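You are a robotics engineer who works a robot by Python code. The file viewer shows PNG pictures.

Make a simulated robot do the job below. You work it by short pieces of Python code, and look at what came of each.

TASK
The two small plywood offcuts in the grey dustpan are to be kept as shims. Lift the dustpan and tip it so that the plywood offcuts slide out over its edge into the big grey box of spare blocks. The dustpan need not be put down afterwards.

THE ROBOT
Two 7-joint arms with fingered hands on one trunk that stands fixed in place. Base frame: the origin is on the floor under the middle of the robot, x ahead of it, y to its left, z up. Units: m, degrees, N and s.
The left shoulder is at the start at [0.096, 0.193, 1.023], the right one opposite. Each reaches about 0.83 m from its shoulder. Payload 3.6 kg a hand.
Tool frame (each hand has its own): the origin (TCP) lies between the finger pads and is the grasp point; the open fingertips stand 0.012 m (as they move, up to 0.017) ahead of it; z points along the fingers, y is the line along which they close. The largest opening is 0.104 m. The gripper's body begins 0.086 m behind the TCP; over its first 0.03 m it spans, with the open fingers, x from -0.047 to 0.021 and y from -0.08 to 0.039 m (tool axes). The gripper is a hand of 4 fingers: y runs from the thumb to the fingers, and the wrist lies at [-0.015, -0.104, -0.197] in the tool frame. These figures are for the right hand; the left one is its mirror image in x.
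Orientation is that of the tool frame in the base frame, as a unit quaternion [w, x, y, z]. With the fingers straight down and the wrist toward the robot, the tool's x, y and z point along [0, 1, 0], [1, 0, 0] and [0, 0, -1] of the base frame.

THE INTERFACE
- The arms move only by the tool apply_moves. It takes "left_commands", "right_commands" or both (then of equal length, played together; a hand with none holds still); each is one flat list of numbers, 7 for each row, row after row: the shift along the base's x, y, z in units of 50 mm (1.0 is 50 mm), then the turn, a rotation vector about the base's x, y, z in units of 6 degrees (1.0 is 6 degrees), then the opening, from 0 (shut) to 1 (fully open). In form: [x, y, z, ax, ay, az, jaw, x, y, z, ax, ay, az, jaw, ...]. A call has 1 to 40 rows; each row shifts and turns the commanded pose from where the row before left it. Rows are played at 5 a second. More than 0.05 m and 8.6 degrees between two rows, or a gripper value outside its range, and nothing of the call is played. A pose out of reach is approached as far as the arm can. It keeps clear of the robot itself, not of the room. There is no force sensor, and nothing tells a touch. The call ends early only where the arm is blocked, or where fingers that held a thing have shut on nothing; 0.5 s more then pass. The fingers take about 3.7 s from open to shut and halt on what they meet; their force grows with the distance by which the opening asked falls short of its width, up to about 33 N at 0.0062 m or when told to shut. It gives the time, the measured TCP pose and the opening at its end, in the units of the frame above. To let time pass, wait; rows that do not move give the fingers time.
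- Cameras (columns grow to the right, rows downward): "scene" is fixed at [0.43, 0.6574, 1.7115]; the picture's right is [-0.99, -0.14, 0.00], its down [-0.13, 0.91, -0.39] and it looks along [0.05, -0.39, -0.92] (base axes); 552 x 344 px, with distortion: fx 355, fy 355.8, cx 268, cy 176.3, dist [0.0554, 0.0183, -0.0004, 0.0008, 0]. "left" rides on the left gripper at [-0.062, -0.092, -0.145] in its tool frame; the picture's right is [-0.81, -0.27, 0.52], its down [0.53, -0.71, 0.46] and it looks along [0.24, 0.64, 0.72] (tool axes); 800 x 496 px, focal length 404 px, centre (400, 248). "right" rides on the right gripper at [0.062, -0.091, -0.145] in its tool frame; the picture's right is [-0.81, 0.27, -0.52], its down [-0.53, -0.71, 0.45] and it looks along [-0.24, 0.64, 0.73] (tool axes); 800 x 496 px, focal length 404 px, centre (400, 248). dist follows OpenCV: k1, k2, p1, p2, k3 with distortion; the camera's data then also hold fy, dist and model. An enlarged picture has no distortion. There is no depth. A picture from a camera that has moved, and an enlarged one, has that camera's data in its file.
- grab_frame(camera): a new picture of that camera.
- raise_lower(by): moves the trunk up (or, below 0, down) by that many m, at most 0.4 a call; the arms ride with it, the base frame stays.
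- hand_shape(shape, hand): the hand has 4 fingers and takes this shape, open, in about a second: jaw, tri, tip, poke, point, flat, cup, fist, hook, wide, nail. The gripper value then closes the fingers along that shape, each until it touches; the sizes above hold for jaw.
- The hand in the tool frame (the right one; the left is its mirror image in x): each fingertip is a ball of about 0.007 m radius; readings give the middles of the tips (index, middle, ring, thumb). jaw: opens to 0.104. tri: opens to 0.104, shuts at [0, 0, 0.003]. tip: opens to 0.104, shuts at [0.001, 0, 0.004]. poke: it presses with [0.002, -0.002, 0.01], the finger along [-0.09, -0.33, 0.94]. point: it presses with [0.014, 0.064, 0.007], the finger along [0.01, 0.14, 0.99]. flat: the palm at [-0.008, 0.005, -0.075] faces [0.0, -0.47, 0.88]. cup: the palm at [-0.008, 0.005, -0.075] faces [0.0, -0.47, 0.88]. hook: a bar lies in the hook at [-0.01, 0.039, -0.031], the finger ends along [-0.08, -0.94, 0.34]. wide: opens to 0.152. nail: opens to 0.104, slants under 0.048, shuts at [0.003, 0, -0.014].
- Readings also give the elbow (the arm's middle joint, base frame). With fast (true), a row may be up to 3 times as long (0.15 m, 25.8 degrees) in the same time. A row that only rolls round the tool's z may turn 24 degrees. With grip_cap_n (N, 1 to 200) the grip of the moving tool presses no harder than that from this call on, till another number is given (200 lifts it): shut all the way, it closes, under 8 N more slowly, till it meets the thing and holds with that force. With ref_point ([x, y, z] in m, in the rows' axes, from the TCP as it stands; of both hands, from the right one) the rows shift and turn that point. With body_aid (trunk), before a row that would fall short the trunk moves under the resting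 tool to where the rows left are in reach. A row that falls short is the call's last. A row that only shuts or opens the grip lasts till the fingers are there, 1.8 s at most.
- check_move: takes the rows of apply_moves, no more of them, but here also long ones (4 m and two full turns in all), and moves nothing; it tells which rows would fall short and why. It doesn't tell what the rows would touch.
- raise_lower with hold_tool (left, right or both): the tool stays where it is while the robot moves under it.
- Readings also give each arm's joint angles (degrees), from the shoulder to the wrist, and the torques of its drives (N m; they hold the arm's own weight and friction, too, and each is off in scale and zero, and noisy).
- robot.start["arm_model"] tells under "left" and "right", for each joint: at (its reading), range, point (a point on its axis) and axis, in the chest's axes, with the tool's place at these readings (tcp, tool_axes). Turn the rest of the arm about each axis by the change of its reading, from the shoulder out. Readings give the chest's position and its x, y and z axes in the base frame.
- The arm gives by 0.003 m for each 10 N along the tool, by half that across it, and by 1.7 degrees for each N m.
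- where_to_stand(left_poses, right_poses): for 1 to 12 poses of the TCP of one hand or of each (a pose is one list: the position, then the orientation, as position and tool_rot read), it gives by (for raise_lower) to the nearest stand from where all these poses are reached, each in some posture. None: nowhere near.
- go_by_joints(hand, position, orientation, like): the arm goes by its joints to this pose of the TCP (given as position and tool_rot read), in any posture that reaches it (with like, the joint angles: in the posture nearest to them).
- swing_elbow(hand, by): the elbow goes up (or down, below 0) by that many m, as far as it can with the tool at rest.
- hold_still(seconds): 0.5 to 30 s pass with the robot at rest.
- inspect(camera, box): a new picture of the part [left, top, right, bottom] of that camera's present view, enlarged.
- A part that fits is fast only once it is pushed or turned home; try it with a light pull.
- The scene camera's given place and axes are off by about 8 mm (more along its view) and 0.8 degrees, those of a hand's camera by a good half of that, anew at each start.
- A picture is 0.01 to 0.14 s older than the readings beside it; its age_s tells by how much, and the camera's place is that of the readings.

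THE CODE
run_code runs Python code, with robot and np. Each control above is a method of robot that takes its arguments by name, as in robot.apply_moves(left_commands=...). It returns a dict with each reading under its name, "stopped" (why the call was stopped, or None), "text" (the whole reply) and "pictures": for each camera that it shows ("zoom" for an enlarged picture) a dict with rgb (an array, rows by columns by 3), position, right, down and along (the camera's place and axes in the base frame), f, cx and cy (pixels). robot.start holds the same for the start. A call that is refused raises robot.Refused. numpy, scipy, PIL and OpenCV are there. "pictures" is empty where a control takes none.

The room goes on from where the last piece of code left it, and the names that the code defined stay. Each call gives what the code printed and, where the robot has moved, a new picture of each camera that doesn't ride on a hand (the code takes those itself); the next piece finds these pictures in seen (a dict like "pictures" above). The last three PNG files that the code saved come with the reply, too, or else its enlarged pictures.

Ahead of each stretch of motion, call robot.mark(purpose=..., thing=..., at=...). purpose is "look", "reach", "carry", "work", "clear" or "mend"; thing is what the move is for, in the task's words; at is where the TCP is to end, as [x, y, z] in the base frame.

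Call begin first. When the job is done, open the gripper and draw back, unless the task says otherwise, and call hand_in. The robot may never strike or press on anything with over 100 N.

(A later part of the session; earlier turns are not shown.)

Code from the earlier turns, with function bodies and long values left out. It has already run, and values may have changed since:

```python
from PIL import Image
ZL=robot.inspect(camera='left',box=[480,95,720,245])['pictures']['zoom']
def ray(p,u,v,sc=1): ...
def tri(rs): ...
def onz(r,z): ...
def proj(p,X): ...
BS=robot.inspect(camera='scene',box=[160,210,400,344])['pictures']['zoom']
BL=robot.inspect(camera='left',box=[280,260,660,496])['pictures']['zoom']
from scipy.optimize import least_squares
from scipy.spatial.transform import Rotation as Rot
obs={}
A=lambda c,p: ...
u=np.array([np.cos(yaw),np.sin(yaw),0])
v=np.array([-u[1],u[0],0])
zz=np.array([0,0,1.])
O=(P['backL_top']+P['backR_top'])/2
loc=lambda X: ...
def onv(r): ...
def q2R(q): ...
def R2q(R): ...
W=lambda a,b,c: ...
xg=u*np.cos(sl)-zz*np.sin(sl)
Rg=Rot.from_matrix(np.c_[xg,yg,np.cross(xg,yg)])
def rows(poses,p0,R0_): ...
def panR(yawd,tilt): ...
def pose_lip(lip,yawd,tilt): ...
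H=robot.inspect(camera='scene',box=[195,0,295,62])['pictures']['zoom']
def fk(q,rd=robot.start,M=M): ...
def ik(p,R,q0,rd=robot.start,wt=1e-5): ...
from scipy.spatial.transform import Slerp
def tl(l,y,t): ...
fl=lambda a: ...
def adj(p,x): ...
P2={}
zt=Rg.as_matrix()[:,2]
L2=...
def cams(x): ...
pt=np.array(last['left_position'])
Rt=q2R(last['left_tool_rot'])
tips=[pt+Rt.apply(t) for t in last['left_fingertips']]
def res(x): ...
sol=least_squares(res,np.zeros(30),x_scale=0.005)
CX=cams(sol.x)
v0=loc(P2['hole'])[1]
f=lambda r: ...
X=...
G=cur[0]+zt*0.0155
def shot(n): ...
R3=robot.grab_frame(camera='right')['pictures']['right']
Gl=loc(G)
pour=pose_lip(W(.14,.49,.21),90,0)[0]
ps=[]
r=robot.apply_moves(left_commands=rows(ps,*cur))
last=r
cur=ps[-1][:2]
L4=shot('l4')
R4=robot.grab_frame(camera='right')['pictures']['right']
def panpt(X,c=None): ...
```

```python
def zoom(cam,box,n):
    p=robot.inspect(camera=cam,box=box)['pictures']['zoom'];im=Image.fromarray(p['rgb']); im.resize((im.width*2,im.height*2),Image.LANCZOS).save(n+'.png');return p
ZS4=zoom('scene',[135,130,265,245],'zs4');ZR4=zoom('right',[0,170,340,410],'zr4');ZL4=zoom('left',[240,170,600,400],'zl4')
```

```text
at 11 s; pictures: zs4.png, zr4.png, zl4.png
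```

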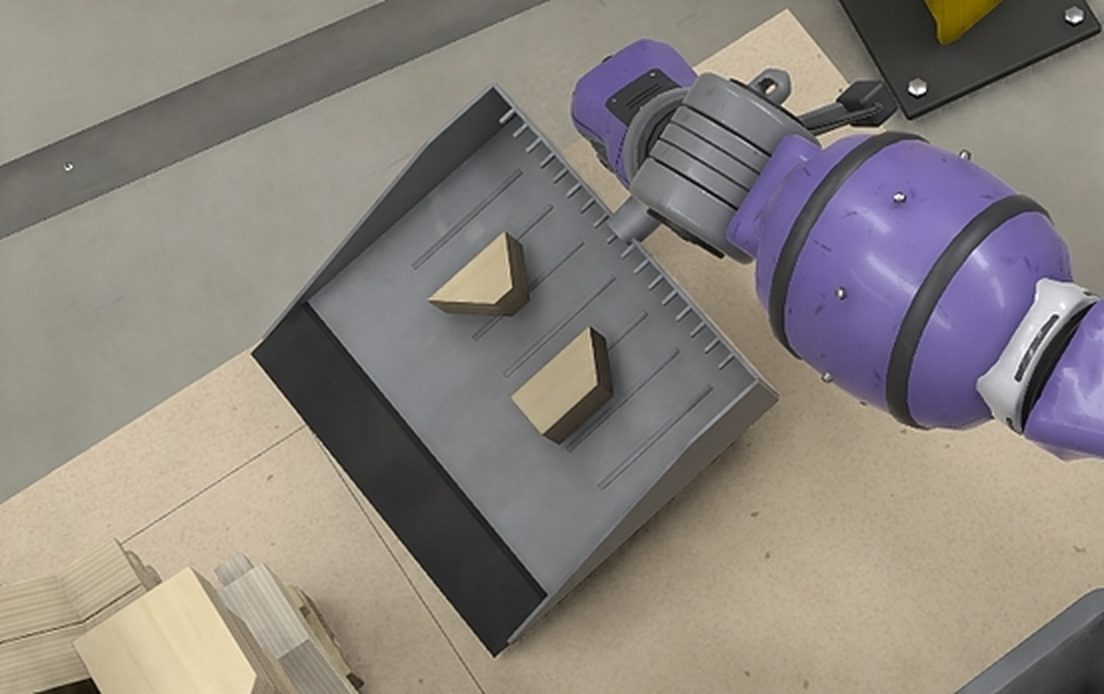

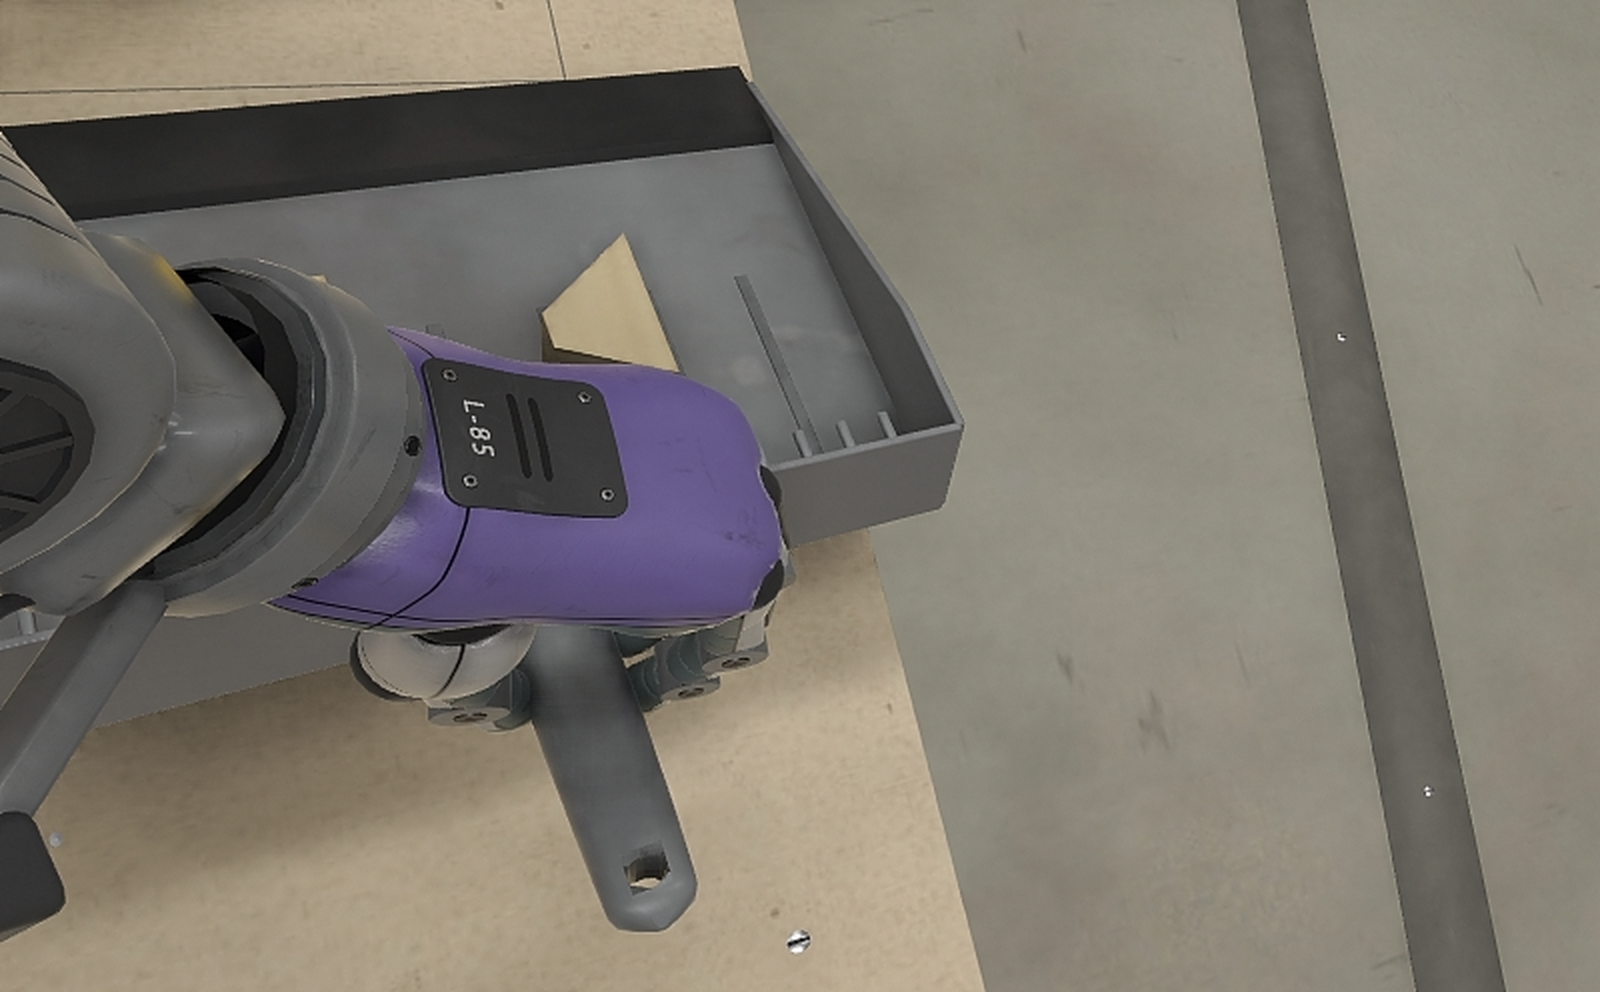

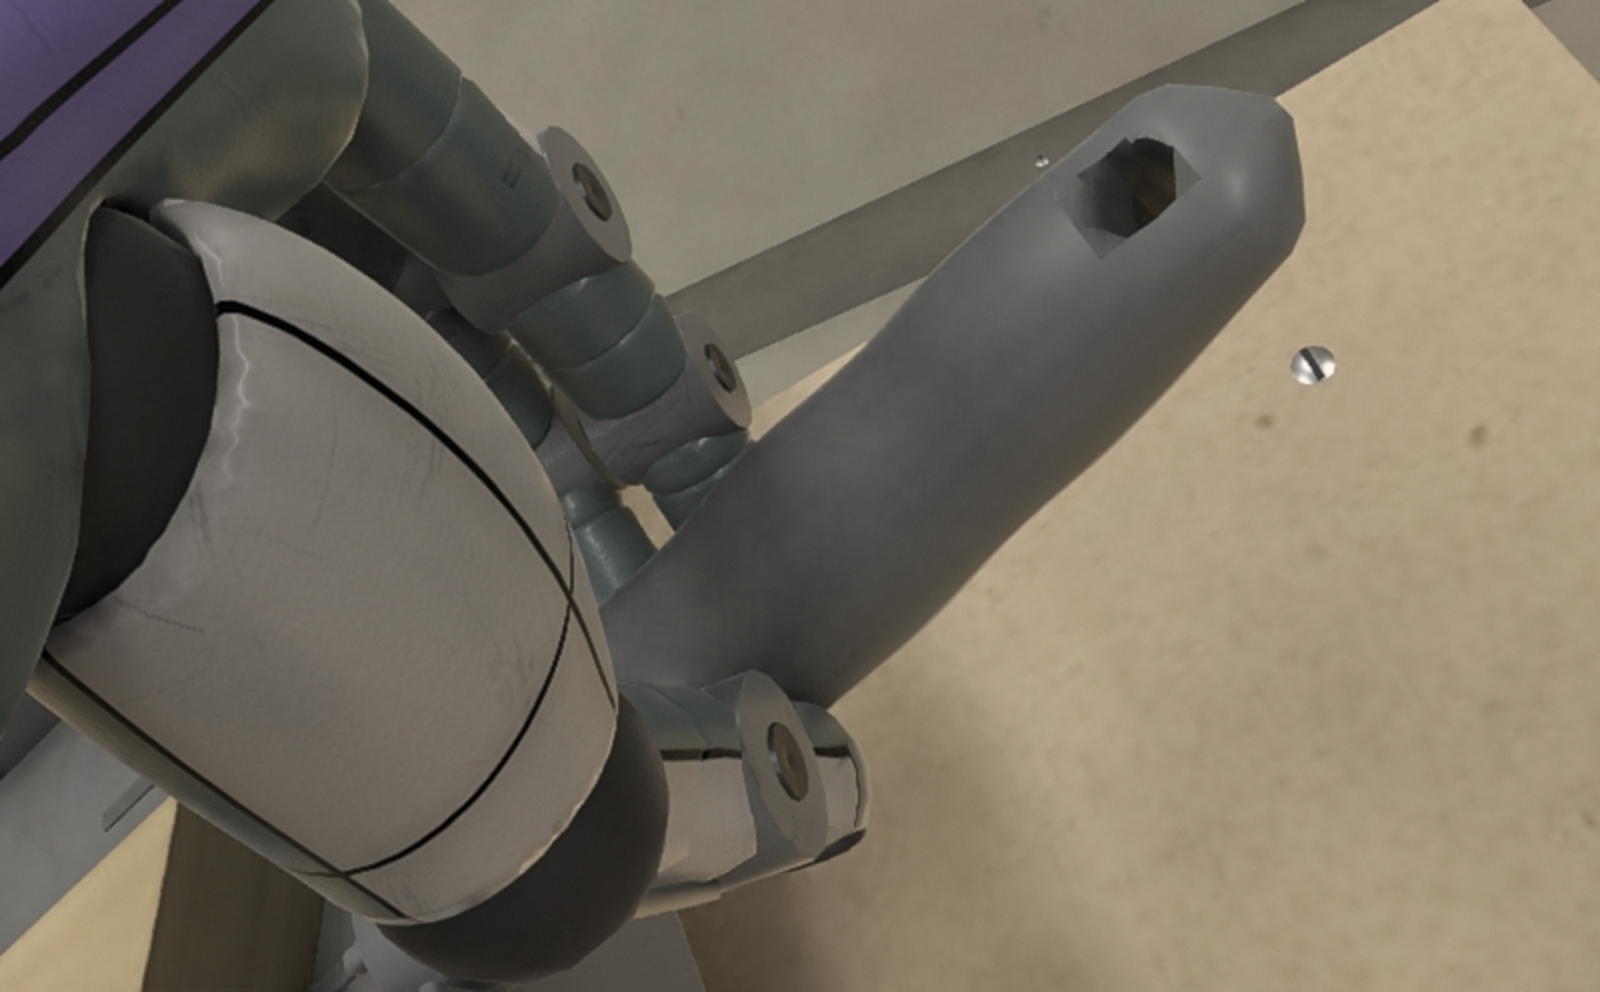

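```python
def fitpan(ob,x0=np.zeros(6)):
    def f(x):
        D=Rot.from_rotvec(x[3:]);out=[]
        for k,c,p,q,sc in ob:
            out+=list(proj(A(c,p),G+x[:3]+D.apply(P2[k]-G))-((np.array(q)+.5)/sc-.5))
        return out
    s=least_squares(f,x0);return s.x,np.abs(s.fun).max()
T=np.c_[u,v,zz]
ob=[('lipR','S',ZS4,(251,354),2),('lipL','S',ZS4,(495,657),2),('backR_top','S',ZS4,(495,85),2),('backL_top','S',ZS4,(760,379),2),('backL_bot','S',ZS4,(778,398),2),('hole','S',ZS4,(766,84),2),
('lipR','R',ZR4,(739,66),2),('backR_top','R',ZR4,(963,425),2),('backR_bot','R',ZR4,(943,508),2),('hole','R',ZR4,(647,868),2),('hole','N',ZL4,(1128,193),2),('tip','N',ZL4,(1288,108),2)]
x,e=fitpan(ob);D=Rot.from_rotvec(x[3:]);print(T.T@x[:3],Rot.from_matrix(T.T@D.as_matrix()@T).as_euler('ZYX',degrees=True),e)
for k in('lipR','lipL','backL_bot','backR_bot','tip'):print(k,loc(G+x[:3]+D.apply(P2[k]-G)))
xpan4=x
```

```text
[-0.0138  0.0012  0.0521] [ 3.8764 11.6612 -0.5194] 1.9687123462414036
lipR [ 0.196  -0.1087 -0.0126]
lipL [ 0.1783  0.1318 -0.0137]
backL_bot [-0.03    0.116   0.0261]
backR_bot [-0.0138 -0.1232  0.0289]
tip [-0.1344 -0.0096  0.1078]
at 11 s; pictures: none, as the robot has not moved
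```

```python
pt=np.array(last['left_position']);Rt=q2R(last['left_tool_rot'])
tool=lambda X:Rt.inv().apply(X-pt)
J={}
for k,(a,b_) in {'PIP':((593,191),(737,660)),'DIP':((720,367),(692,690)),'thIP':((788,761),(473,716))}.items():
    X,e=tri([ray(A('N',ZL4),*a,2),ray(A('R',ZR4),*b_,2)]);J[k]=tool(X);print(k,tool(X),e)
def onx(px,sc,x,pic=None):
    o,d=ray(A('N',pic or L4),*px,sc);o=tool(o);d=Rt.inv().apply(d);return o+d*(x-o[0])/d[0]
print('open',onx((358,190),1,J['PIP'][0]),onx((379,211),1,J['DIP'][0]))
print('mid',onx((722,386),2,J['PIP'][0]),onx((777,457),2,J['DIP'][0]))
print('palm edge',[onx(q,2,-0.02).round(3) for q in((625,318),(638,380),(610,430),(560,440))])
pr=np.array(robot.start['right_position']);Rr=q2R(robot.start['right_tool_rot'])
def onxr(px,x):
    o,d=ray(A('S',H),*px,2);o=Rr.inv().apply(o-pr);d=Rr.inv().apply(d);return o+d*(x-o[0])/d[0]
for k,q,x in(('tip',(208,535),.006),('DIP',(224,513),-J['DIP'][0]),('PIP',(243,446),-J['PIP'][0]),('MCP',(295,310),.015),('palm1',(340,342),.015),('palm2',(400,335),.015),('palm3',(470,288),.015),('thtip',(718,572),0.0006),('midPIP',(173,355),-0.002),('midDIP',(182,446),-.003)):print(k,onxr(q,x))
# reach for the hook grip
def seg_d(a,b,c):
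    t=np.clip((c-a)@(b-a)/((b-a)@(b-a)),0,1);return np.linalg.norm(a+t*(b-a)-c)
rim=[W(a,.332,.163) for a in np.linspace(-.08,.31,40)]+[W(-.087,b_,.163) for b_ in np.linspace(.34,.63,30)]
qn=np.array(last['left_joint angles'])
for lean in(0,10,20,28):
    Rl=Rot.from_rotvec(-xg*np.radians(lean))*Rg
    p=W(-0.065,-0.006,0.033)-Rl.apply([0,0.005,-0.06])
    q,e=ik(p,Rl,qn);Jp=fk(q)[2]
    print(lean,p,q.round(0),round(e,4),'elbow',loc(Jp[3]),'wrist',loc(Jp[5]),loc(Jp[6]),'rim dist',min(seg_d(Jp[3],Jp[5],c) for c in rim),min(seg_d(Jp[4],Jp[5],c) for c in rim))
    print(robot.check_move(left_commands=rows([(p,Rl,0)],*cur))['text'].split('\n')[0])
```

```text
PIP [-0.0217  0.0301 -0.0353] [0.0009 0.0009]
DIP [-0.0195  0.0221 -0.0119] [0.0009 0.0009]
thIP [-0.0151 -0.0255 -0.0199] [0.0008 0.0008]
open [-0.0217  0.0441 -0.0387] [-0.0195  0.0497 -0.0162]
mid [-0.0217  0.0439 -0.0367] [-0.0195  0.0399 -0.0126]
palm edge [array([-0.02 ,  0.039, -0.068]), array([-0.02 ,  0.019, -0.069]), array([-0.02 , -0.003, -0.08 ]), array([-0.02 , -0.013, -0.091])]
tip [0.006  0.0563 0.0044]
DIP [ 0.0195  0.0466 -0.0185]
PIP [ 0.0217  0.0387 -0.0425]
MCP [ 0.015   0.0243 -0.0767]
palm1 [ 0.015   0.0155 -0.0691]
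palm2 [ 0.015   0.0021 -0.073 ]
palm3 [ 0.015  -0.0142 -0.0882]
thtip [ 0.0006 -0.0627  0.0033]
midPIP [-0.002   0.0594 -0.0422]
midDIP [-0.003   0.0617 -0.0134]
0 [0.6425 0.1473 0.5222] [ 87.  23. -66.  41.  94. -40. -47.] 0.0 elbow [-0.1844  0.3197  0.2932] wrist [-0.0381  0.1034  0.1684] [-0.0419  0.0704  0.1247] rim dist 0.13438451477123045 0.11601232218861664
every row is in reach
10 [0.65   0.1399 0.5223] [ 81.  23. -56.  42. 100. -36. -60.] 0.0 elbow [-0.1936  0.3354  0.2742] wrist [-0.0399  0.1255  0.1474] [-0.0432  0.0854  0.11  ] rim dist 0.11335180055027914 0.09486956735604149
every row is in reach
20 [0.6575 0.1328 0.5241] [ 76.  20. -42.  39. 108. -36. -79.] 0.0 elbow [-0.2111  0.3379  0.2552] wrist [-0.0421  0.1437  0.1229] [-0.0447  0.0977  0.093 ] rim dist 0.10334061642201242 0.08755095828347487
every row is in reach
28 [0.6634 0.1275 0.5269] [ 74.  16. -31.  33. 115. -40. -95.] 0.0 elbow [-0.2246  0.328   0.247 ] wrist [-0.0439  0.155   0.1013] [-0.046   0.1053  0.0781] rim dist 0.10510616116950947 0.09359884949938334
every row is in reach
at 11 s; pictures: scene
```

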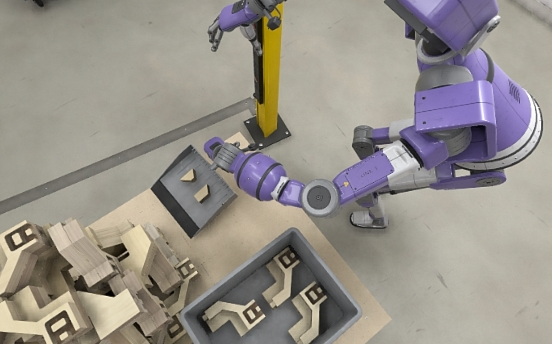

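```python
down=cur[0]-u*0.012-zz*0.0535
robot.mark(purpose='mend',thing='grey dustpan, set flat again as it pivoted in the pinch',at=fl(down))
ps=[(cur[0]+(down-cur[0])*s,panR(0,-3*(1-s))*Rg,0) for s in(0.15,0.42,0.7,0.9,1)]
ps.append((down,Rg,0.5))
r=robot.apply_moves(left_commands=rows(ps,*cur));last=r;cur=ps[-1][:2];print(r['text'][:420],r['stopped'])
ZS5=zoom('scene',[135,130,265,245],'zs5');ZR5=zoom('right',[0,170,340,430],'zr5');ZL5=zoom('left',[240,170,600,400],'zl5')
```

```text
clock: 13.4
left_position: [0.6483, 0.1443, 0.5802]
left_tool_rot: [0.015, 0.92, 0.389, -0.041]
left_grip_width: 0.0508
left_shape: jaw
left_fingertips: [[-0.0063, 0.0341, 0.0039], [0.0102, 0.0327, 0.0039], [0.0275, 0.0329, 0.0002], [0.0006, -0.034, 0.0028]]
left_joint angles: [91.5, 30.0, -69.8, 55.3, 88.3, -42.7, -32.3]
left_joint torques: [16.9, 1.88, 5.89, 2.98, 0.23, 0.56, 0.0]
left_elbow: [0.3324, 0.3246, 0.863 None
at 13 s; pictures: scene, zs5.png, zr5.png, zl5.png
```

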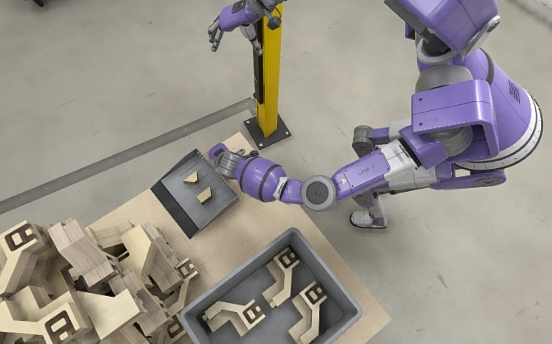

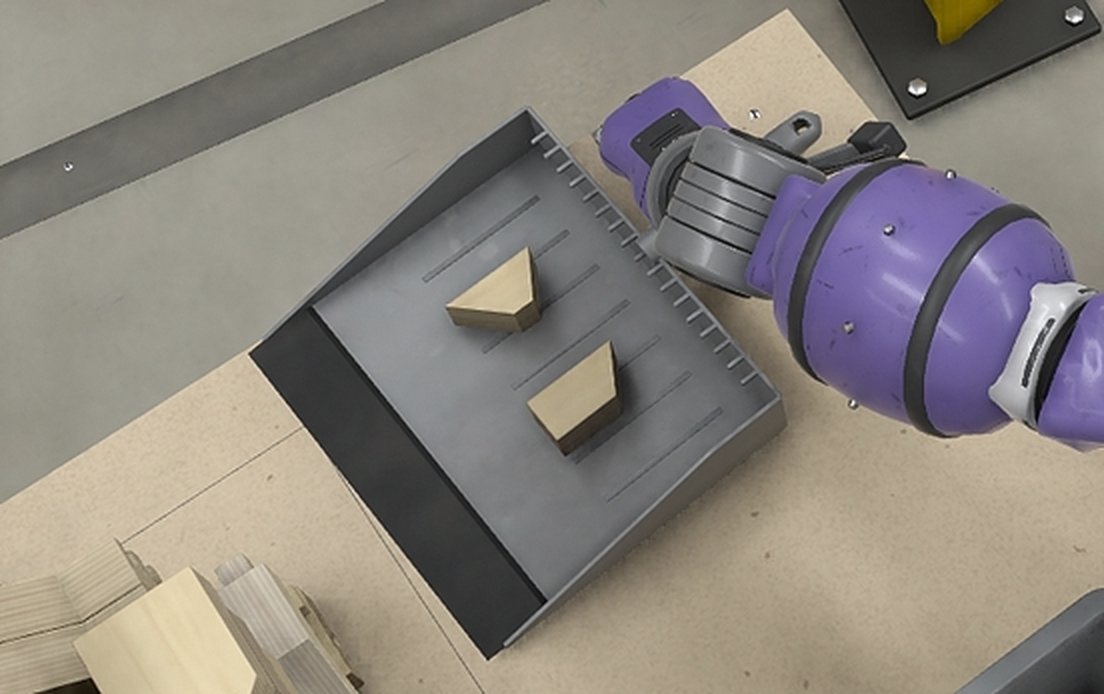

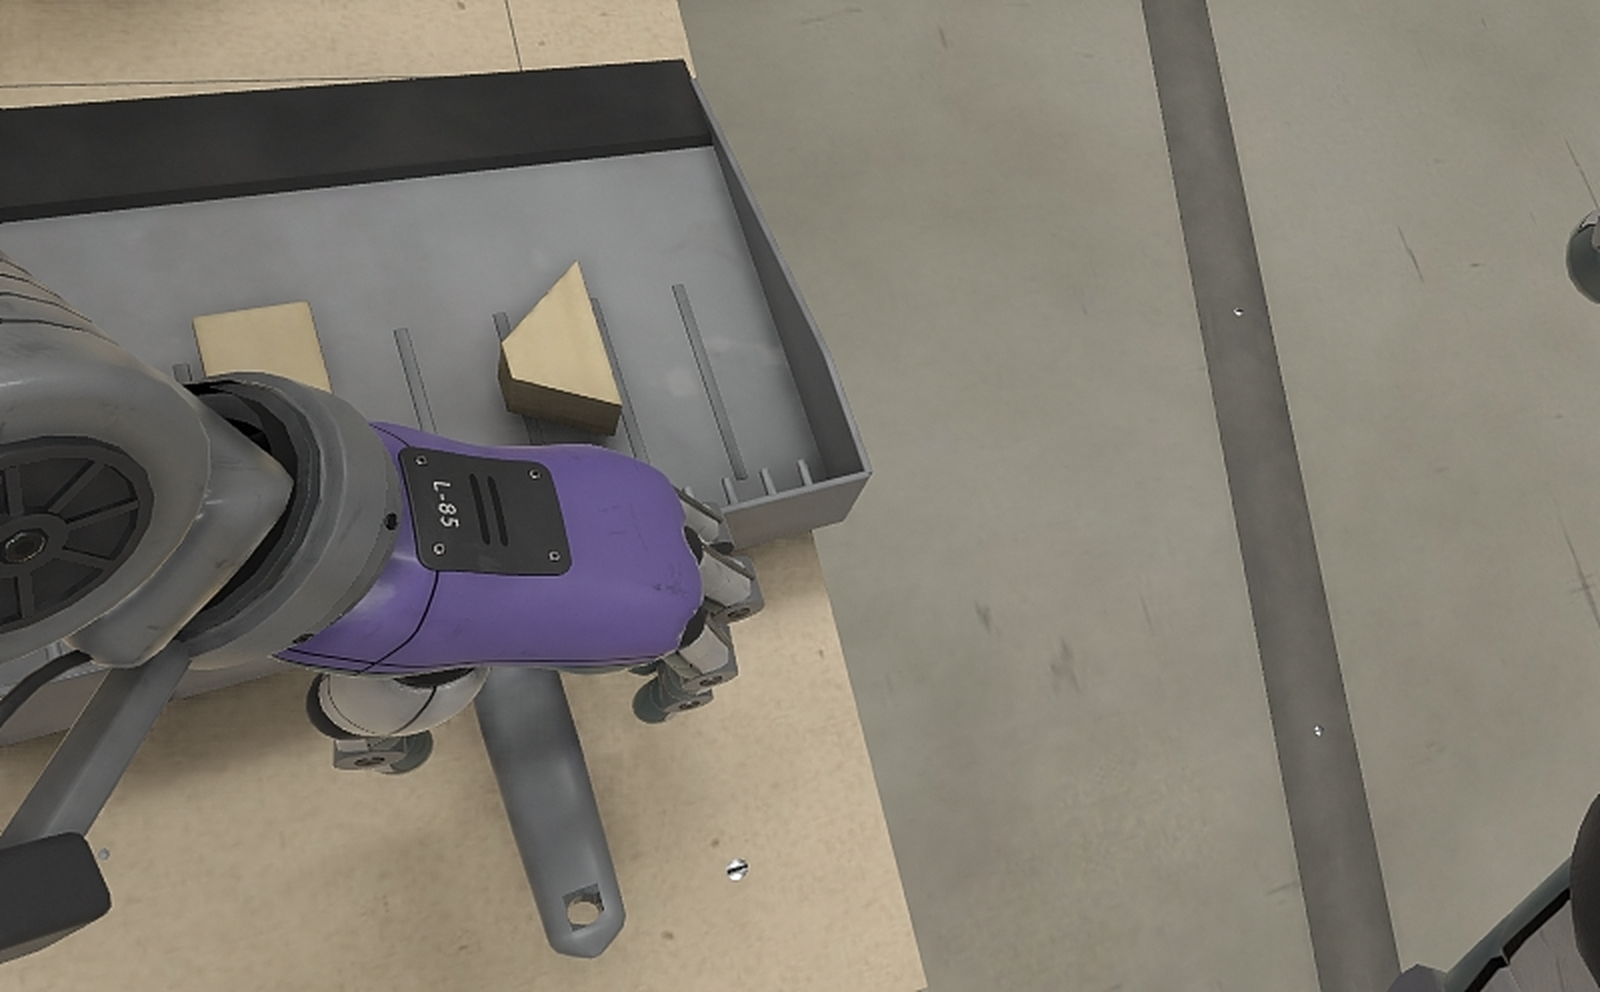

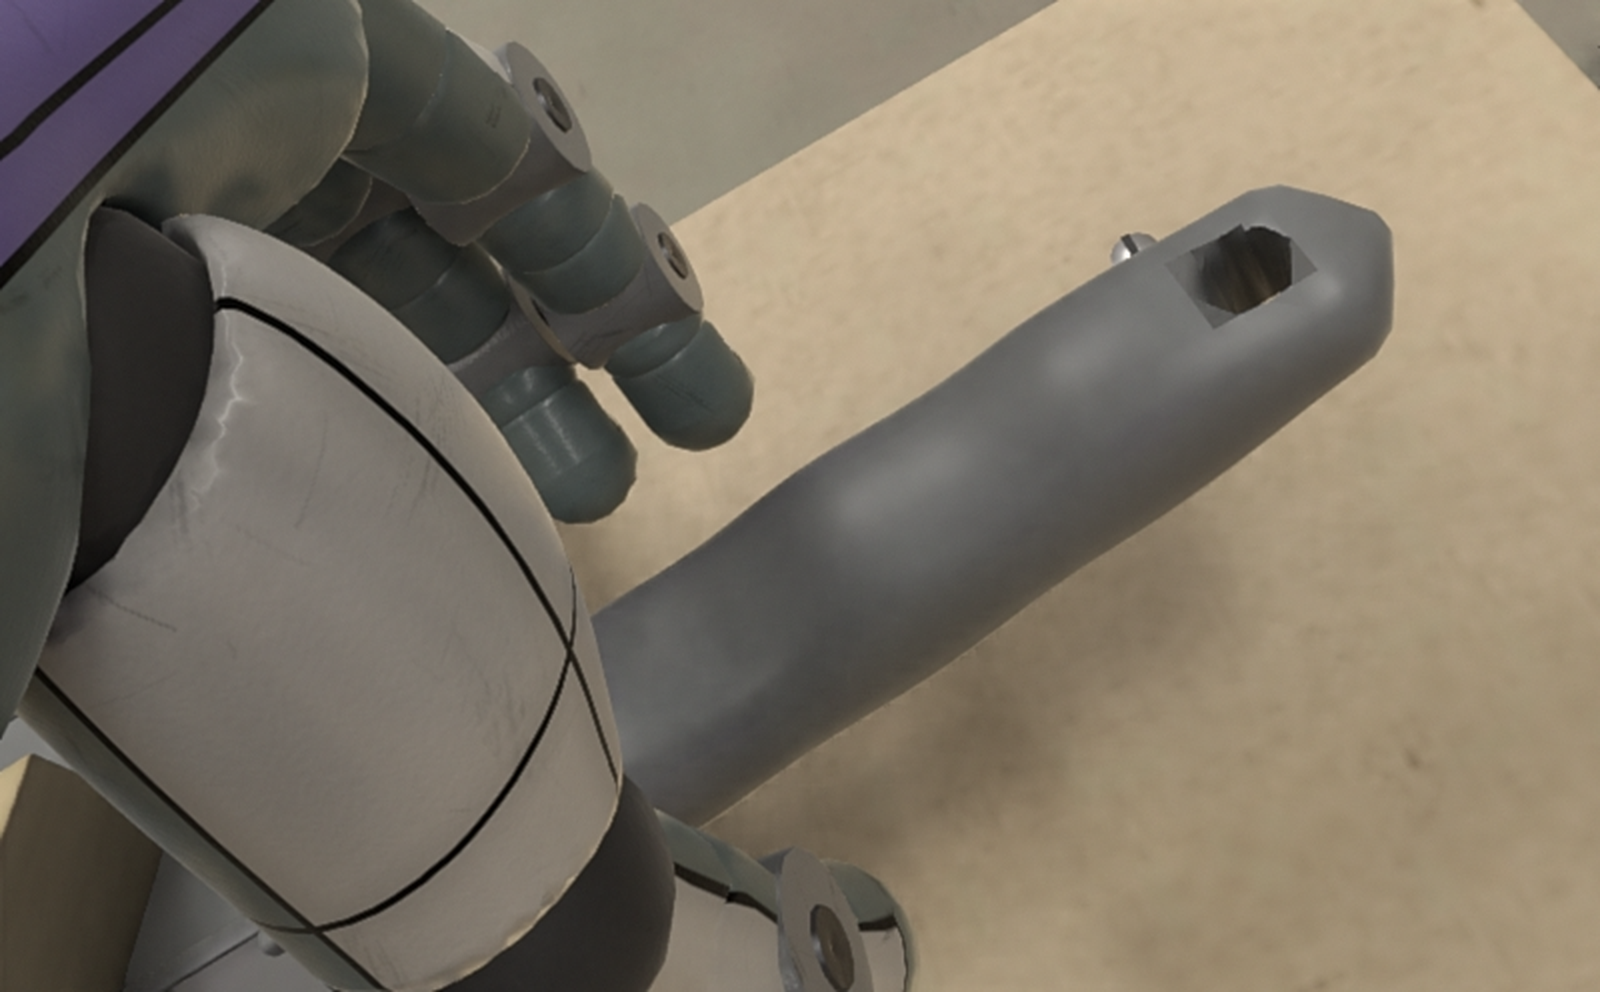

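```python
ob=[('lipR','S',ZS5,(248,354),2),('lipL','S',ZS5,(488,660),2),('backR_top','S',ZS5,(528,107),2),('backL_top','S',ZS5,(781,397),2),('backL_bot','S',ZS5,(787,424),2),('hole','S',ZS5,(801,125),2),
('lipR','R',ZR5,(684,59),2),('backR_top','R',ZR5,(872,473),2),('backR_bot','R',ZR5,(843,520),2),('hole','R',ZR5,(584,907),2),('hole','N',ZL5,(1241,274),2),('tip','N',ZL5,(1386,219),2)]
x5,e=fitpan(ob);D5=Rot.from_rotvec(x5[3:]);eul=Rot.from_matrix(T.T@D5.as_matrix()@T).as_euler('ZYX',degrees=True);print(T.T@x5[:3],eul,e)
now=lambda X:G+x5[:3]+D5.apply(X-G)
for k in('lipR','lipL','backL_top','backR_top','tip'):print(k,loc(now(P2[k])))
Hc0=W(-0.054,-0.0057,0.0335)   # handle axis point (first pose) that is to be at tool x=0
Hc=now(Hc0);Y=Rot.from_rotvec(zz*np.radians(eul[0]))
Rh=Y*Rot.from_rotvec(-xg*np.radians(27))*Rg
print(loc(Hc))
fin=Hc-Rh.apply([0,0.010,-0.056])
robot.mark(purpose='mend',thing='grey dustpan (hook grip round its handle)',at=fl(fin))
S=Slerp([0,1],Rot.concatenate([cur[1],Rh]));h0=cur[1].inv().apply(Hc-cur[0]);h1=np.array([0,0.003,0.018]);print(h0)
ps=[(Hc-S(s).apply(h0+(h1-h0)*min(1,s*1.4)),S(s),0.5+0.15*s) for s in(0.12,0.38,0.66,0.9,1)]
r=robot.apply_moves(left_commands=rows(ps,*cur));last=r;cur=ps[-1][:2];print(r['text'][:320],r['stopped'])
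r=robot.hand_shape(shape='hook',hand='left');last=r;print(r['text'][:420],r['stopped'],cur[0])
L6=shot('l6');ZR6=zoom('right',[0,170,340,430],'zr6')
```

```text
[-0.026   0.0029  0.0015] [ 3.2169  0.0253 -0.5893] 3.1209110890264355
lipR [ 0.1964 -0.1091 -0.0115]
lipL [ 0.1818  0.1315 -0.0132]
backL_top [-0.0309  0.1193  0.0321]
backR_top [-0.0174 -0.1208  0.0356]
tip [-0.1504 -0.0072  0.041 ]
[-0.08   -0.0033  0.035 ]
[-0.0126 -0.0027 -0.0029]
clock: 14.8
left_position: [0.6297, 0.1467, 0.5986]
left_tool_rot: [0.23, 0.88, 0.411, 0.056]
left_grip_width: 0.0663
left_shape: jaw
left_fingertips: [[-0.006, 0.0396, 0.0044], [0.011, 0.0399, 0.0037], [0.0286, 0.0404, 0.0], [0.0003, -0.0417, 0.0026]]
left_joint angles: [68.7, 38.9, -49.1, 72.7, 107.1, -22.7, -58.1]
l None
clock: 16.4
left_position: [0.6294, 0.1464, 0.5982]
left_tool_rot: [0.229, 0.881, 0.411, 0.056]
left_grip_width: 0.0399
left_shape: hook
left_fingertips: [[-0.0082, 0.0345, -0.0148], [0.0094, 0.0387, -0.0093], [0.028, 0.0311, -0.0156], [-0.0479, 0.0486, -0.0428]]
left_joint angles: [68.8, 38.9, -49.1, 72.6, 107.1, -22.7, -58.0]
left_joint torques: [13.35, 4.64, 6.14, 4.44, 0.34, 0.37, 0.08]
left_elbow: [0.2468, 0.370 None [0.63   0.1467 0.5986]
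at 16 s; pictures: scene, l6.png, zr6.png
```

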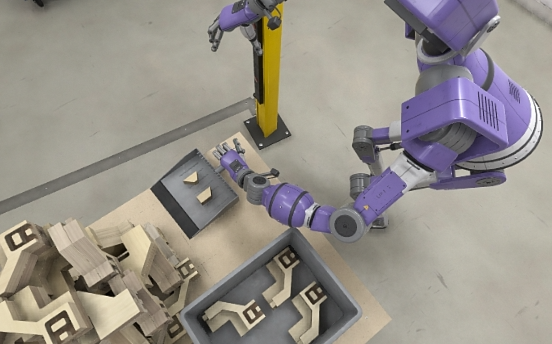

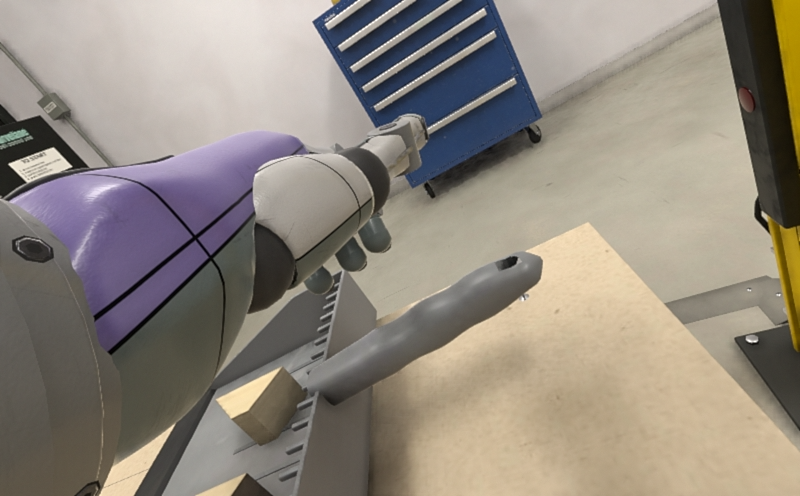

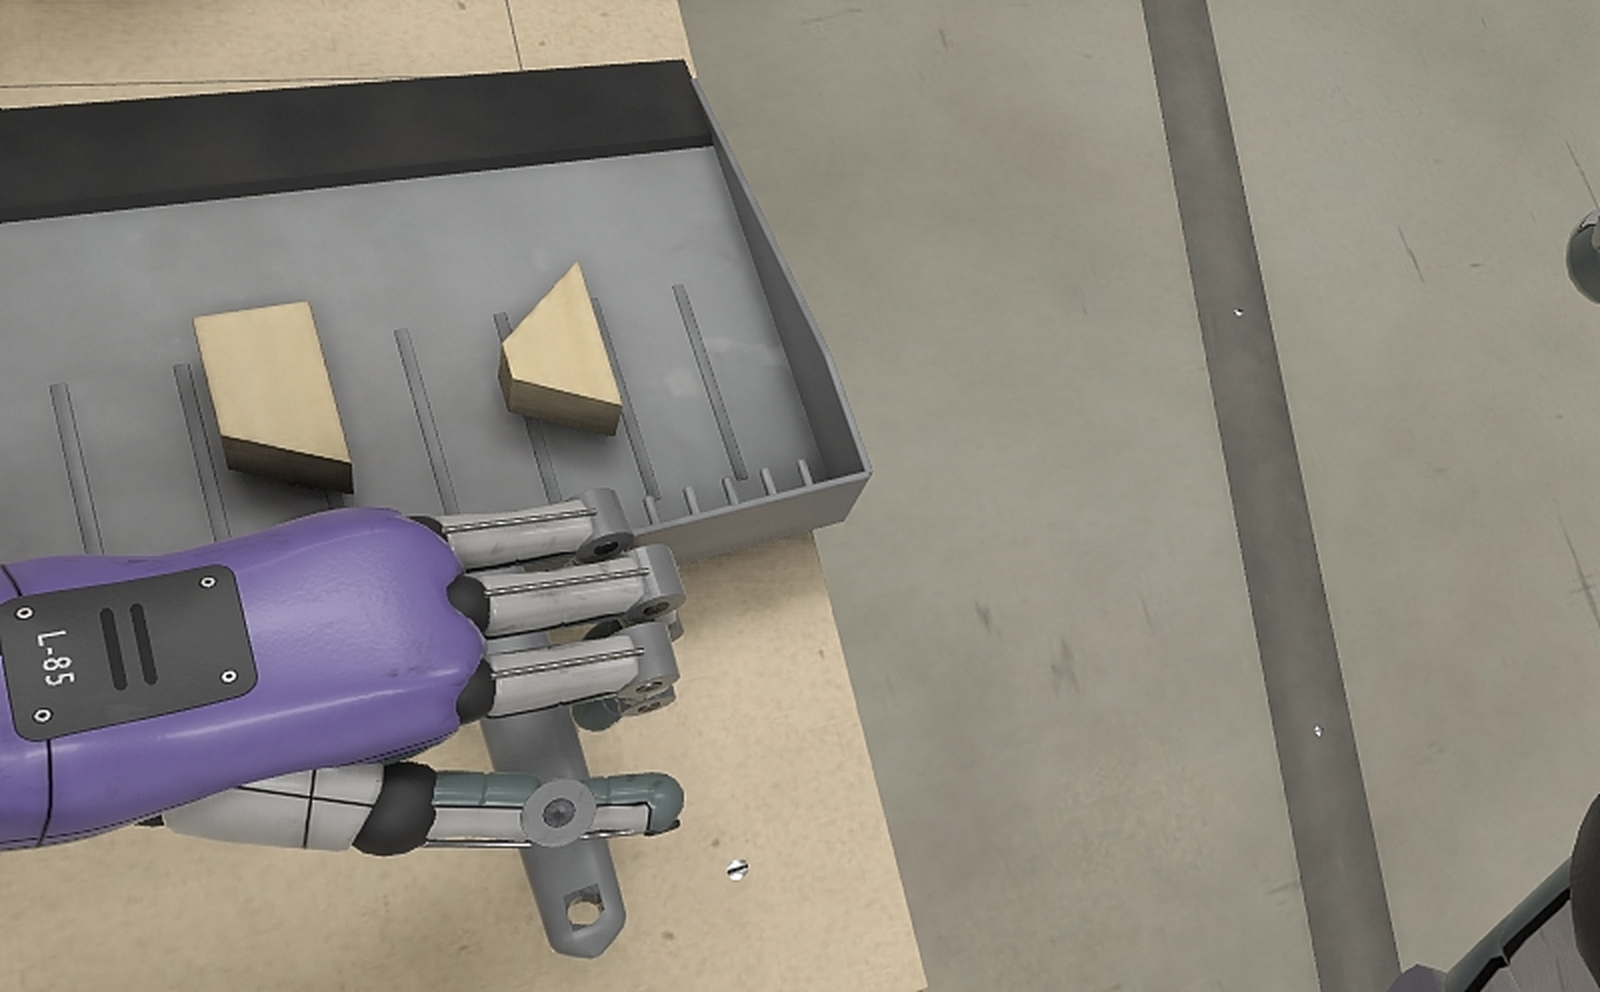

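```python
ZL6=zoom('left',[220,95,560,410],'zl6');ZS6=zoom('scene',[200,130,300,210],'zs6')
```

```text
at 16 s; pictures: zl6.png, zs6.png
```

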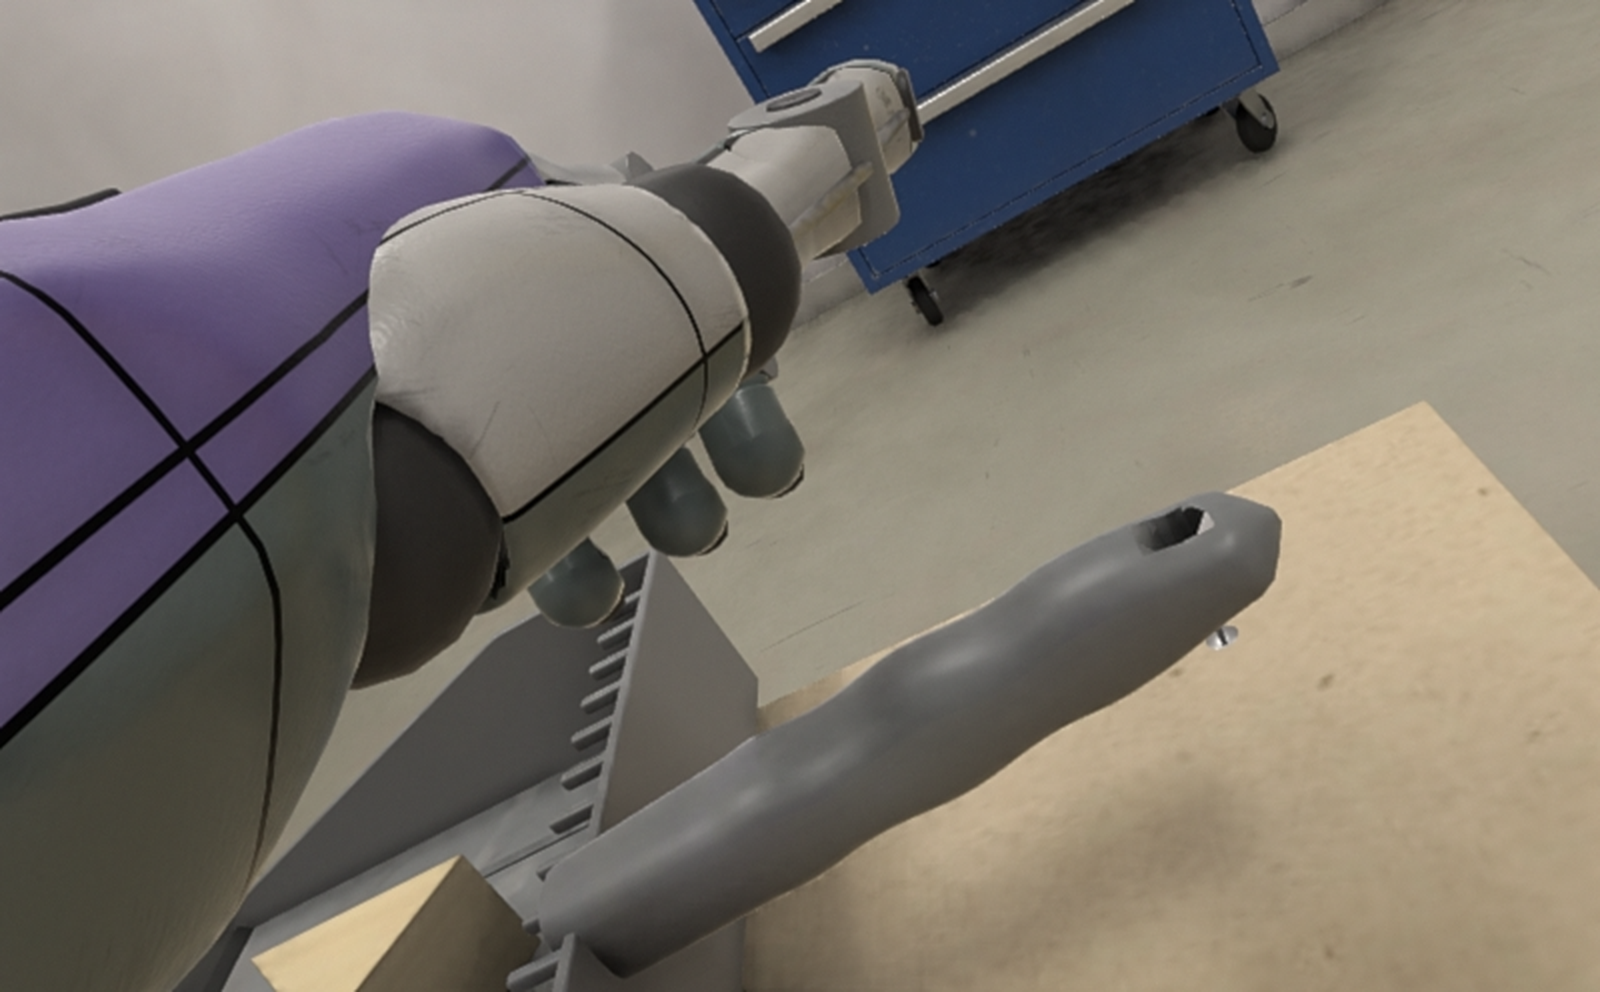

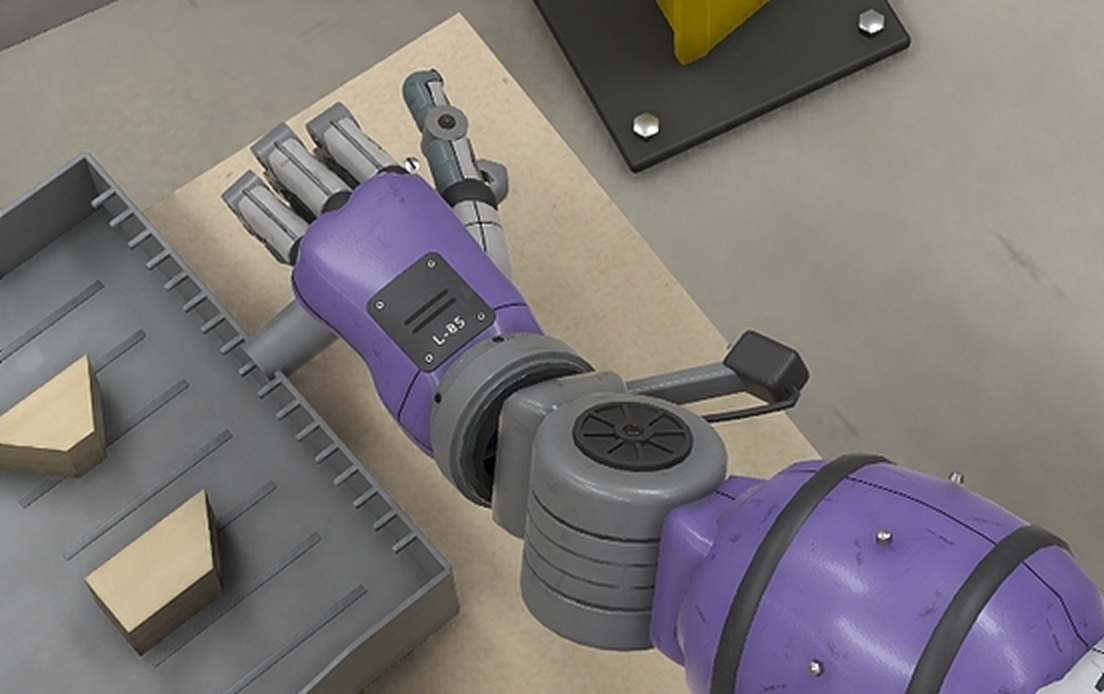

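```python
pt=np.array(last['left_position']);Rt=q2R(last['left_tool_rot'])
av=np.array([0,.882,.471]);nv=np.array([0,-.471,.882]);po=np.array([0,.005,-.075])
palm=lambda t:np.array([t[0],(t-po)@av,(t-po)@nv]);unpalm=lambda x,a,n:po+np.array([x,0,0])+a*av+n*nv
for k,o_ in {'thIPcap':[('N',ZL6,(794,100)),('R',ZR6,(558,812)),('S',ZS6,(446,121))],
 'thMCP':[('N',ZL6,(690,276)),('R',ZR6,(392,808))],
 'idxPIP':[('R',ZR6,(650,685)),('N',ZL6,(640,185))],
 'idxtip':[('N',ZL6,(760,455)),('R',ZR6,(598,705))],
 'hole':[('N',ZL6,(1174,527)),('R',ZR6,(584,907))],'tip':[('N',ZL6,(1280,522)),('R',ZR6,(597,956))],
 'backR_top':[('N',ZL6,(654,551)),('R',ZR6,(872,473)),('S',ZS6,(86,153))],
 'screw':[('N',ZL6,(1222,637)),('R',ZR6,(737,869)),('S',ZS6,(411,164))]}.items():
    X,e=tri([ray(A(c,p),*q,2) for c,p,q in o_]);print(k,'palm',palm(tool(X)),'loc',loc(X),e)
for t in last['left_fingertips']:print(palm(np.array(t)))
for k in('hole','tip','backR_top'):print('model',k,palm(tool(now(P2[k]))))
print('Hc',palm(tool(Hc)))
r1=ray(A('N',ZL6),690,276,2);r2=ray(A('N',ZL6),802,276,2);X,_=tri([r1,ray(A('R',ZR6),392,808,2)]);print('ball r',np.linalg.norm(r1[1]-r2[1])*np.linalg.norm(X-r1[0]))
vh=Y.apply(v)
for t,b_ in(((640,810),(700,940)),((760,735),(815,878)),((850,682),(900,825)),((930,632),(985,782)),((1010,593),(1060,730)),((1090,543),(1140,688))):
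    r1=ray(A('N',ZL6),*t,2);r2=ray(A('N',ZL6),*b_,2);d=r1[1]+r2[1];d/=np.linalg.norm(d);o=r1[0]
    X=o+d*((Hc-o)@vh)/(d@vh);print(loc(X),palm(tool(X)),np.linalg.norm(r1[1]-r2[1])*np.linalg.norm(X-o))
```

```text
thIPcap palm [-0.048   0.0333 -0.003 ] loc [-0.1211  0.0015  0.1247] [0.0007 0.0004 0.0006]
thMCP palm [-0.033   0.0013  0.001 ] loc [-0.1083  0.0343  0.12  ] [0.0008 0.0008]
idxPIP palm [-0.022   0.0608 -0.0037] loc [-0.0938 -0.0245  0.1224] [0.0004 0.0004]
idxtip palm [-0.0112  0.0547  0.0368] loc [-0.087  -0.0171  0.0813] [0.0008 0.0008]
hole palm [-0.0559  0.0427  0.0766] loc [-0.1357 -0.0068  0.0458] [0.0004 0.0004]
tip palm [-0.0688  0.0435  0.0854] loc [-0.1493 -0.0082  0.0382] [0.0001 0.0001]
backR_top palm [0.0577 0.164  0.0764] loc [-0.0164 -0.1218  0.0331] [0.0001 0.0002 0.0002]
screw palm [-0.0492  0.0948  0.1339] loc [-0.1315 -0.0576 -0.013 ] [0.0003 0.0002 0.0004]
[-0.0082  0.0544  0.0392]
[0.0094 0.0607 0.0421]
[0.028  0.051  0.0401]
[-0.0479  0.0536  0.0079]
model hole [-0.0568  0.0419  0.0745]
model tip [-0.0701  0.0424  0.0827]
model backR_top [0.0565 0.1628 0.0741]
Hc [0.0006 0.0423 0.0825]
ball r 0.010848629961798096
[-0.0401 -0.0011  0.0308] [0.0409 0.0422 0.0831] 0.02258849860398751
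[-0.0635 -0.0024  0.0326] [0.0173 0.0423 0.0833] 0.023501518555661863
[-0.0804 -0.0033  0.0343] [0.0004 0.0423 0.0832] 0.022818962185000156
[-0.0953 -0.0042  0.0352] [-0.0146  0.0424  0.0836] 0.023700047976605472
[-0.1091 -0.0049  0.0363] [-0.0284  0.0424  0.0838] 0.021332470979366736
[-0.1227 -0.0057  0.0373] [-0.0421  0.0424  0.084 ] 0.02212296793886415
at 16 s; pictures: none, as the robot has not moved
```

```python
Hc=Hc-zz*0.0008
def hookpose(lean,tilt=7,a=0.032,n=0.0195):
    R=Y*Rot.from_rotvec(v*np.radians(tilt))*Rot.from_rotvec(-xg*np.radians(lean))*Rg
    return Hc-R.apply(unpalm(0,a,n)),R
lipc=now((P2['lipL']+P2['lipR'])/2)
def tcp_from_H(Hl,yawd,tilt,hp):
    D=panR(yawd,tilt)*Y.inv();return W(*Hl)+D.apply(hp[0]-Hc),D*hp[1]
def H_from_lip(l,yawd,tilt):
    D=panR(yawd,tilt)*Y.inv();return [*loc(W(*l)+D.apply(Hc-lipc)),yawd,tilt]
for lean in(27,20):
  hp=hookpose(lean)
  for yw,lu in((90,.14),(70,.16)):
    keys=[[*loc(Hc),eul[0],0],[-0.085,0,0.09,eul[0],-3],[-0.09,0.01,0.17,6,-6],[-0.075,0.05,0.24,20,-6],[-0.01,0.14,0.26,50,-6],H_from_lip((lu,.49,.205),yw,0),H_from_lip((lu,.49,.16),yw,15),H_from_lip((lu,.485,.115),yw,30),H_from_lip((lu,.48,.10),yw,40),H_from_lip((lu,.48,.10),yw,50)]
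    ps=[(*tcp_from_H(k[:3],k[3],k[4],hp),1) for k in keys]
    print(lean,yw,robot.check_move(left_commands=rows(ps,*cur))['text'].split('\n')[0])
    q=np.array(last['left_joint angles'])
    for k,p in zip(keys,ps):
        q,e=ik(p[0],p[1],q);Jp=fk(q)[2];print('   ',np.round(k[3:]),q.round(0),round(e,4),'wrist',loc(Jp[5]).round(3),'rim',round(min(seg_d(Jp[4],Jp[5],c) for c in rim),3))
```

```text
27 90 every row is in reach
    [3. 0.] [ 67.  26. -39.  52. 117. -33. -78.] 0.0 wrist [-0.059  0.183  0.109] rim 0.064
    [ 3. -3.] [ 68.  37. -48.  71. 109. -24. -58.] 0.0 wrist [-0.068  0.186  0.166] rim 0.058
    [ 6 -6] [ 65.  44. -41.  91.  75. -27. -20.] 0.0 wrist [-0.086  0.196  0.247] rim 0.096
    [20 -6] [ 53.  43. -20. 111.  44. -42.  10.] 0.0 wrist [-0.116  0.231  0.317] rim 0.126
    [50 -6] [ 41.  34.  -1. 121.  16. -59.  30.] 0.0 wrist [-0.137  0.276  0.337] rim 0.144
    [90  0] [ 55.  25.   4.  98. -14. -65.  52.] 0.0 wrist [-0.045  0.252  0.326] rim 0.106
    [90 15] [ 51.  25.  13. 103.  -5. -60.  56.] 0.0 wrist [-0.045  0.291  0.339] rim 0.111
    [90 30] [ 47.  24.  21. 107.   6. -54.  59.] 0.0 wrist [-0.045  0.339  0.339] rim 0.113
    [90 40] [ 44.  25.  28. 109.  15. -51.  61.] 0.0 wrist [-0.045  0.375  0.346] rim 0.118
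    [90 50] [ 42.  26.  35. 110.  26. -50.  62.] 0.0 wrist [-0.045  0.419  0.36 ] rim 0.125
27 70 every row is in reach
    [3. 0.] [ 67.  26. -39.  52. 117. -33. -78.] 0.0 wrist [-0.059  0.183  0.109] rim 0.064
    [ 3. -3.] [ 68.  37. -48.  71. 109. -24. -58.] 0.0 wrist [-0.068  0.186  0.166] rim 0.058
    [ 6 -6] [ 65.  44. -41.  91.  75. -27. -20.] 0.0 wrist [-0.086  0.196  0.247] rim 0.096
    [20 -6] [ 53.  43. -20. 111.  44. -42.  10.] 0.0 wrist [-0.116  0.231  0.317] rim 0.126
    [50 -6] [ 41.  34.  -1. 121.  16. -59.  30.] 0.0 wrist [-0.137  0.276  0.337] rim 0.144
    [70  0] [ 36.  31.  13. 116.  10. -58.  38.] 0.0 wrist [-0.096  0.329  0.326] rim 0.131
    [70 15] [ 34.  31.  21. 116.  24. -55.  40.] 0.0 wrist [-0.082  0.366  0.339] rim 0.134
    [70 30] [ 32.  32.  30. 113.  41. -49.  40.] 0.0 wrist [-0.064  0.411  0.339] rim 0.131
    [70 40] [ 32.  33.  35. 110.  53. -48.  39.] 0.0 wrist [-0.05   0.445  0.346] rim 0.131
    [70 50] [ 32.  34.  43. 107.  65. -50.  38.] 0.0 wrist [-0.035  0.486  0.36 ] rim 0.134
20 90 every row is in reach
    [3. 0.] [ 71.  30. -49.  54. 111. -32. -64.] 0.0 wrist [-0.054  0.172  0.13 ] rim 0.06
    [ 3. -3.] [ 74.  39. -56.  73.  98. -26. -42.] 0.0 wrist [-0.064  0.175  0.188] rim 0.073
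    [ 6 -6] [ 73.  47. -50.  92.  71. -31. -10.] 0.0 wrist [-0.083  0.185  0.269] rim 0.117
    [20 -6] [ 65.  52. -35. 110.  47. -43.  21.] 0.0 wrist [-0.11   0.222  0.339] rim 0.15
    [50 -6] [ 49.  54. -17. 121.  23. -60.  49.] 0.0 wrist [-0.127  0.271  0.359] rim 0.158
    [90  0] [ 59.  45. -13.  98.   3. -72.  68.] 0.0 wrist [-0.034  0.256  0.347] rim 0.128
    [90 15] [ 51.  46.  -1. 103.  10. -64.  73.] 0.0 wrist [-0.034  0.301  0.358] rim 0.131
    [90 30] [ 41.  44.  12. 106.  18. -54.  76.] 0.0 wrist [-0.034  0.354  0.355] rim 0.131
    [90 40] [ 35.  44.  21. 107.  26. -48.  77.] 0.0 wrist [-0.034  0.392  0.359] rim 0.136
    [90 50] [ 29.  44.  31. 108.  37. -43.  75.] 0.0 wrist [-0.034  0.439  0.371] rim 0.146
20 70 every row is in reach
    [3. 0.] [ 71.  30. -49.  54. 111. -32. -64.] 0.0 wrist [-0.054  0.172  0.13 ] rim 0.06
    [ 3. -3.] [ 74.  39. -56.  73.  98. -26. -42.] 0.0 wrist [-0.064  0.175  0.188] rim 0.073
    [ 6 -6] [ 73.  47. -50.  92.  71. -31. -10.] 0.0 wrist [-0.083  0.185  0.269] rim 0.117
    [20 -6] [ 65.  52. -35. 110.  47. -43.  21.] 0.0 wrist [-0.11   0.222  0.339] rim 0.15
    [50 -6] [ 49.  54. -17. 121.  23. -60.  49.] 0.0 wrist [-0.127  0.271  0.359] rim 0.158
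    [70  0] [ 36.  54.   1. 115.  19. -60.  59.] 0.0 wrist [-0.084  0.33   0.347] rim 0.154
    [70 15] [ 28.  53.  14. 115.  32. -51.  59.] 0.0 wrist [-0.068  0.372  0.358] rim 0.16
    [70 30] [ 22.  51.  24. 111.  50. -41.  53.] 0.0 wrist [-0.049  0.421  0.355] rim 0.16
    [70 40] [ 19.  50.  31. 107.  66. -38.  46.] 0.0 wrist [-0.034  0.457  0.359] rim 0.161
    [70 50] [ 20.  48.  40. 102.  82. -42.  37.] 0.0 wrist [-0.018  0.501  0.371] rim 0.16
at 16 s; pictures: scene
```

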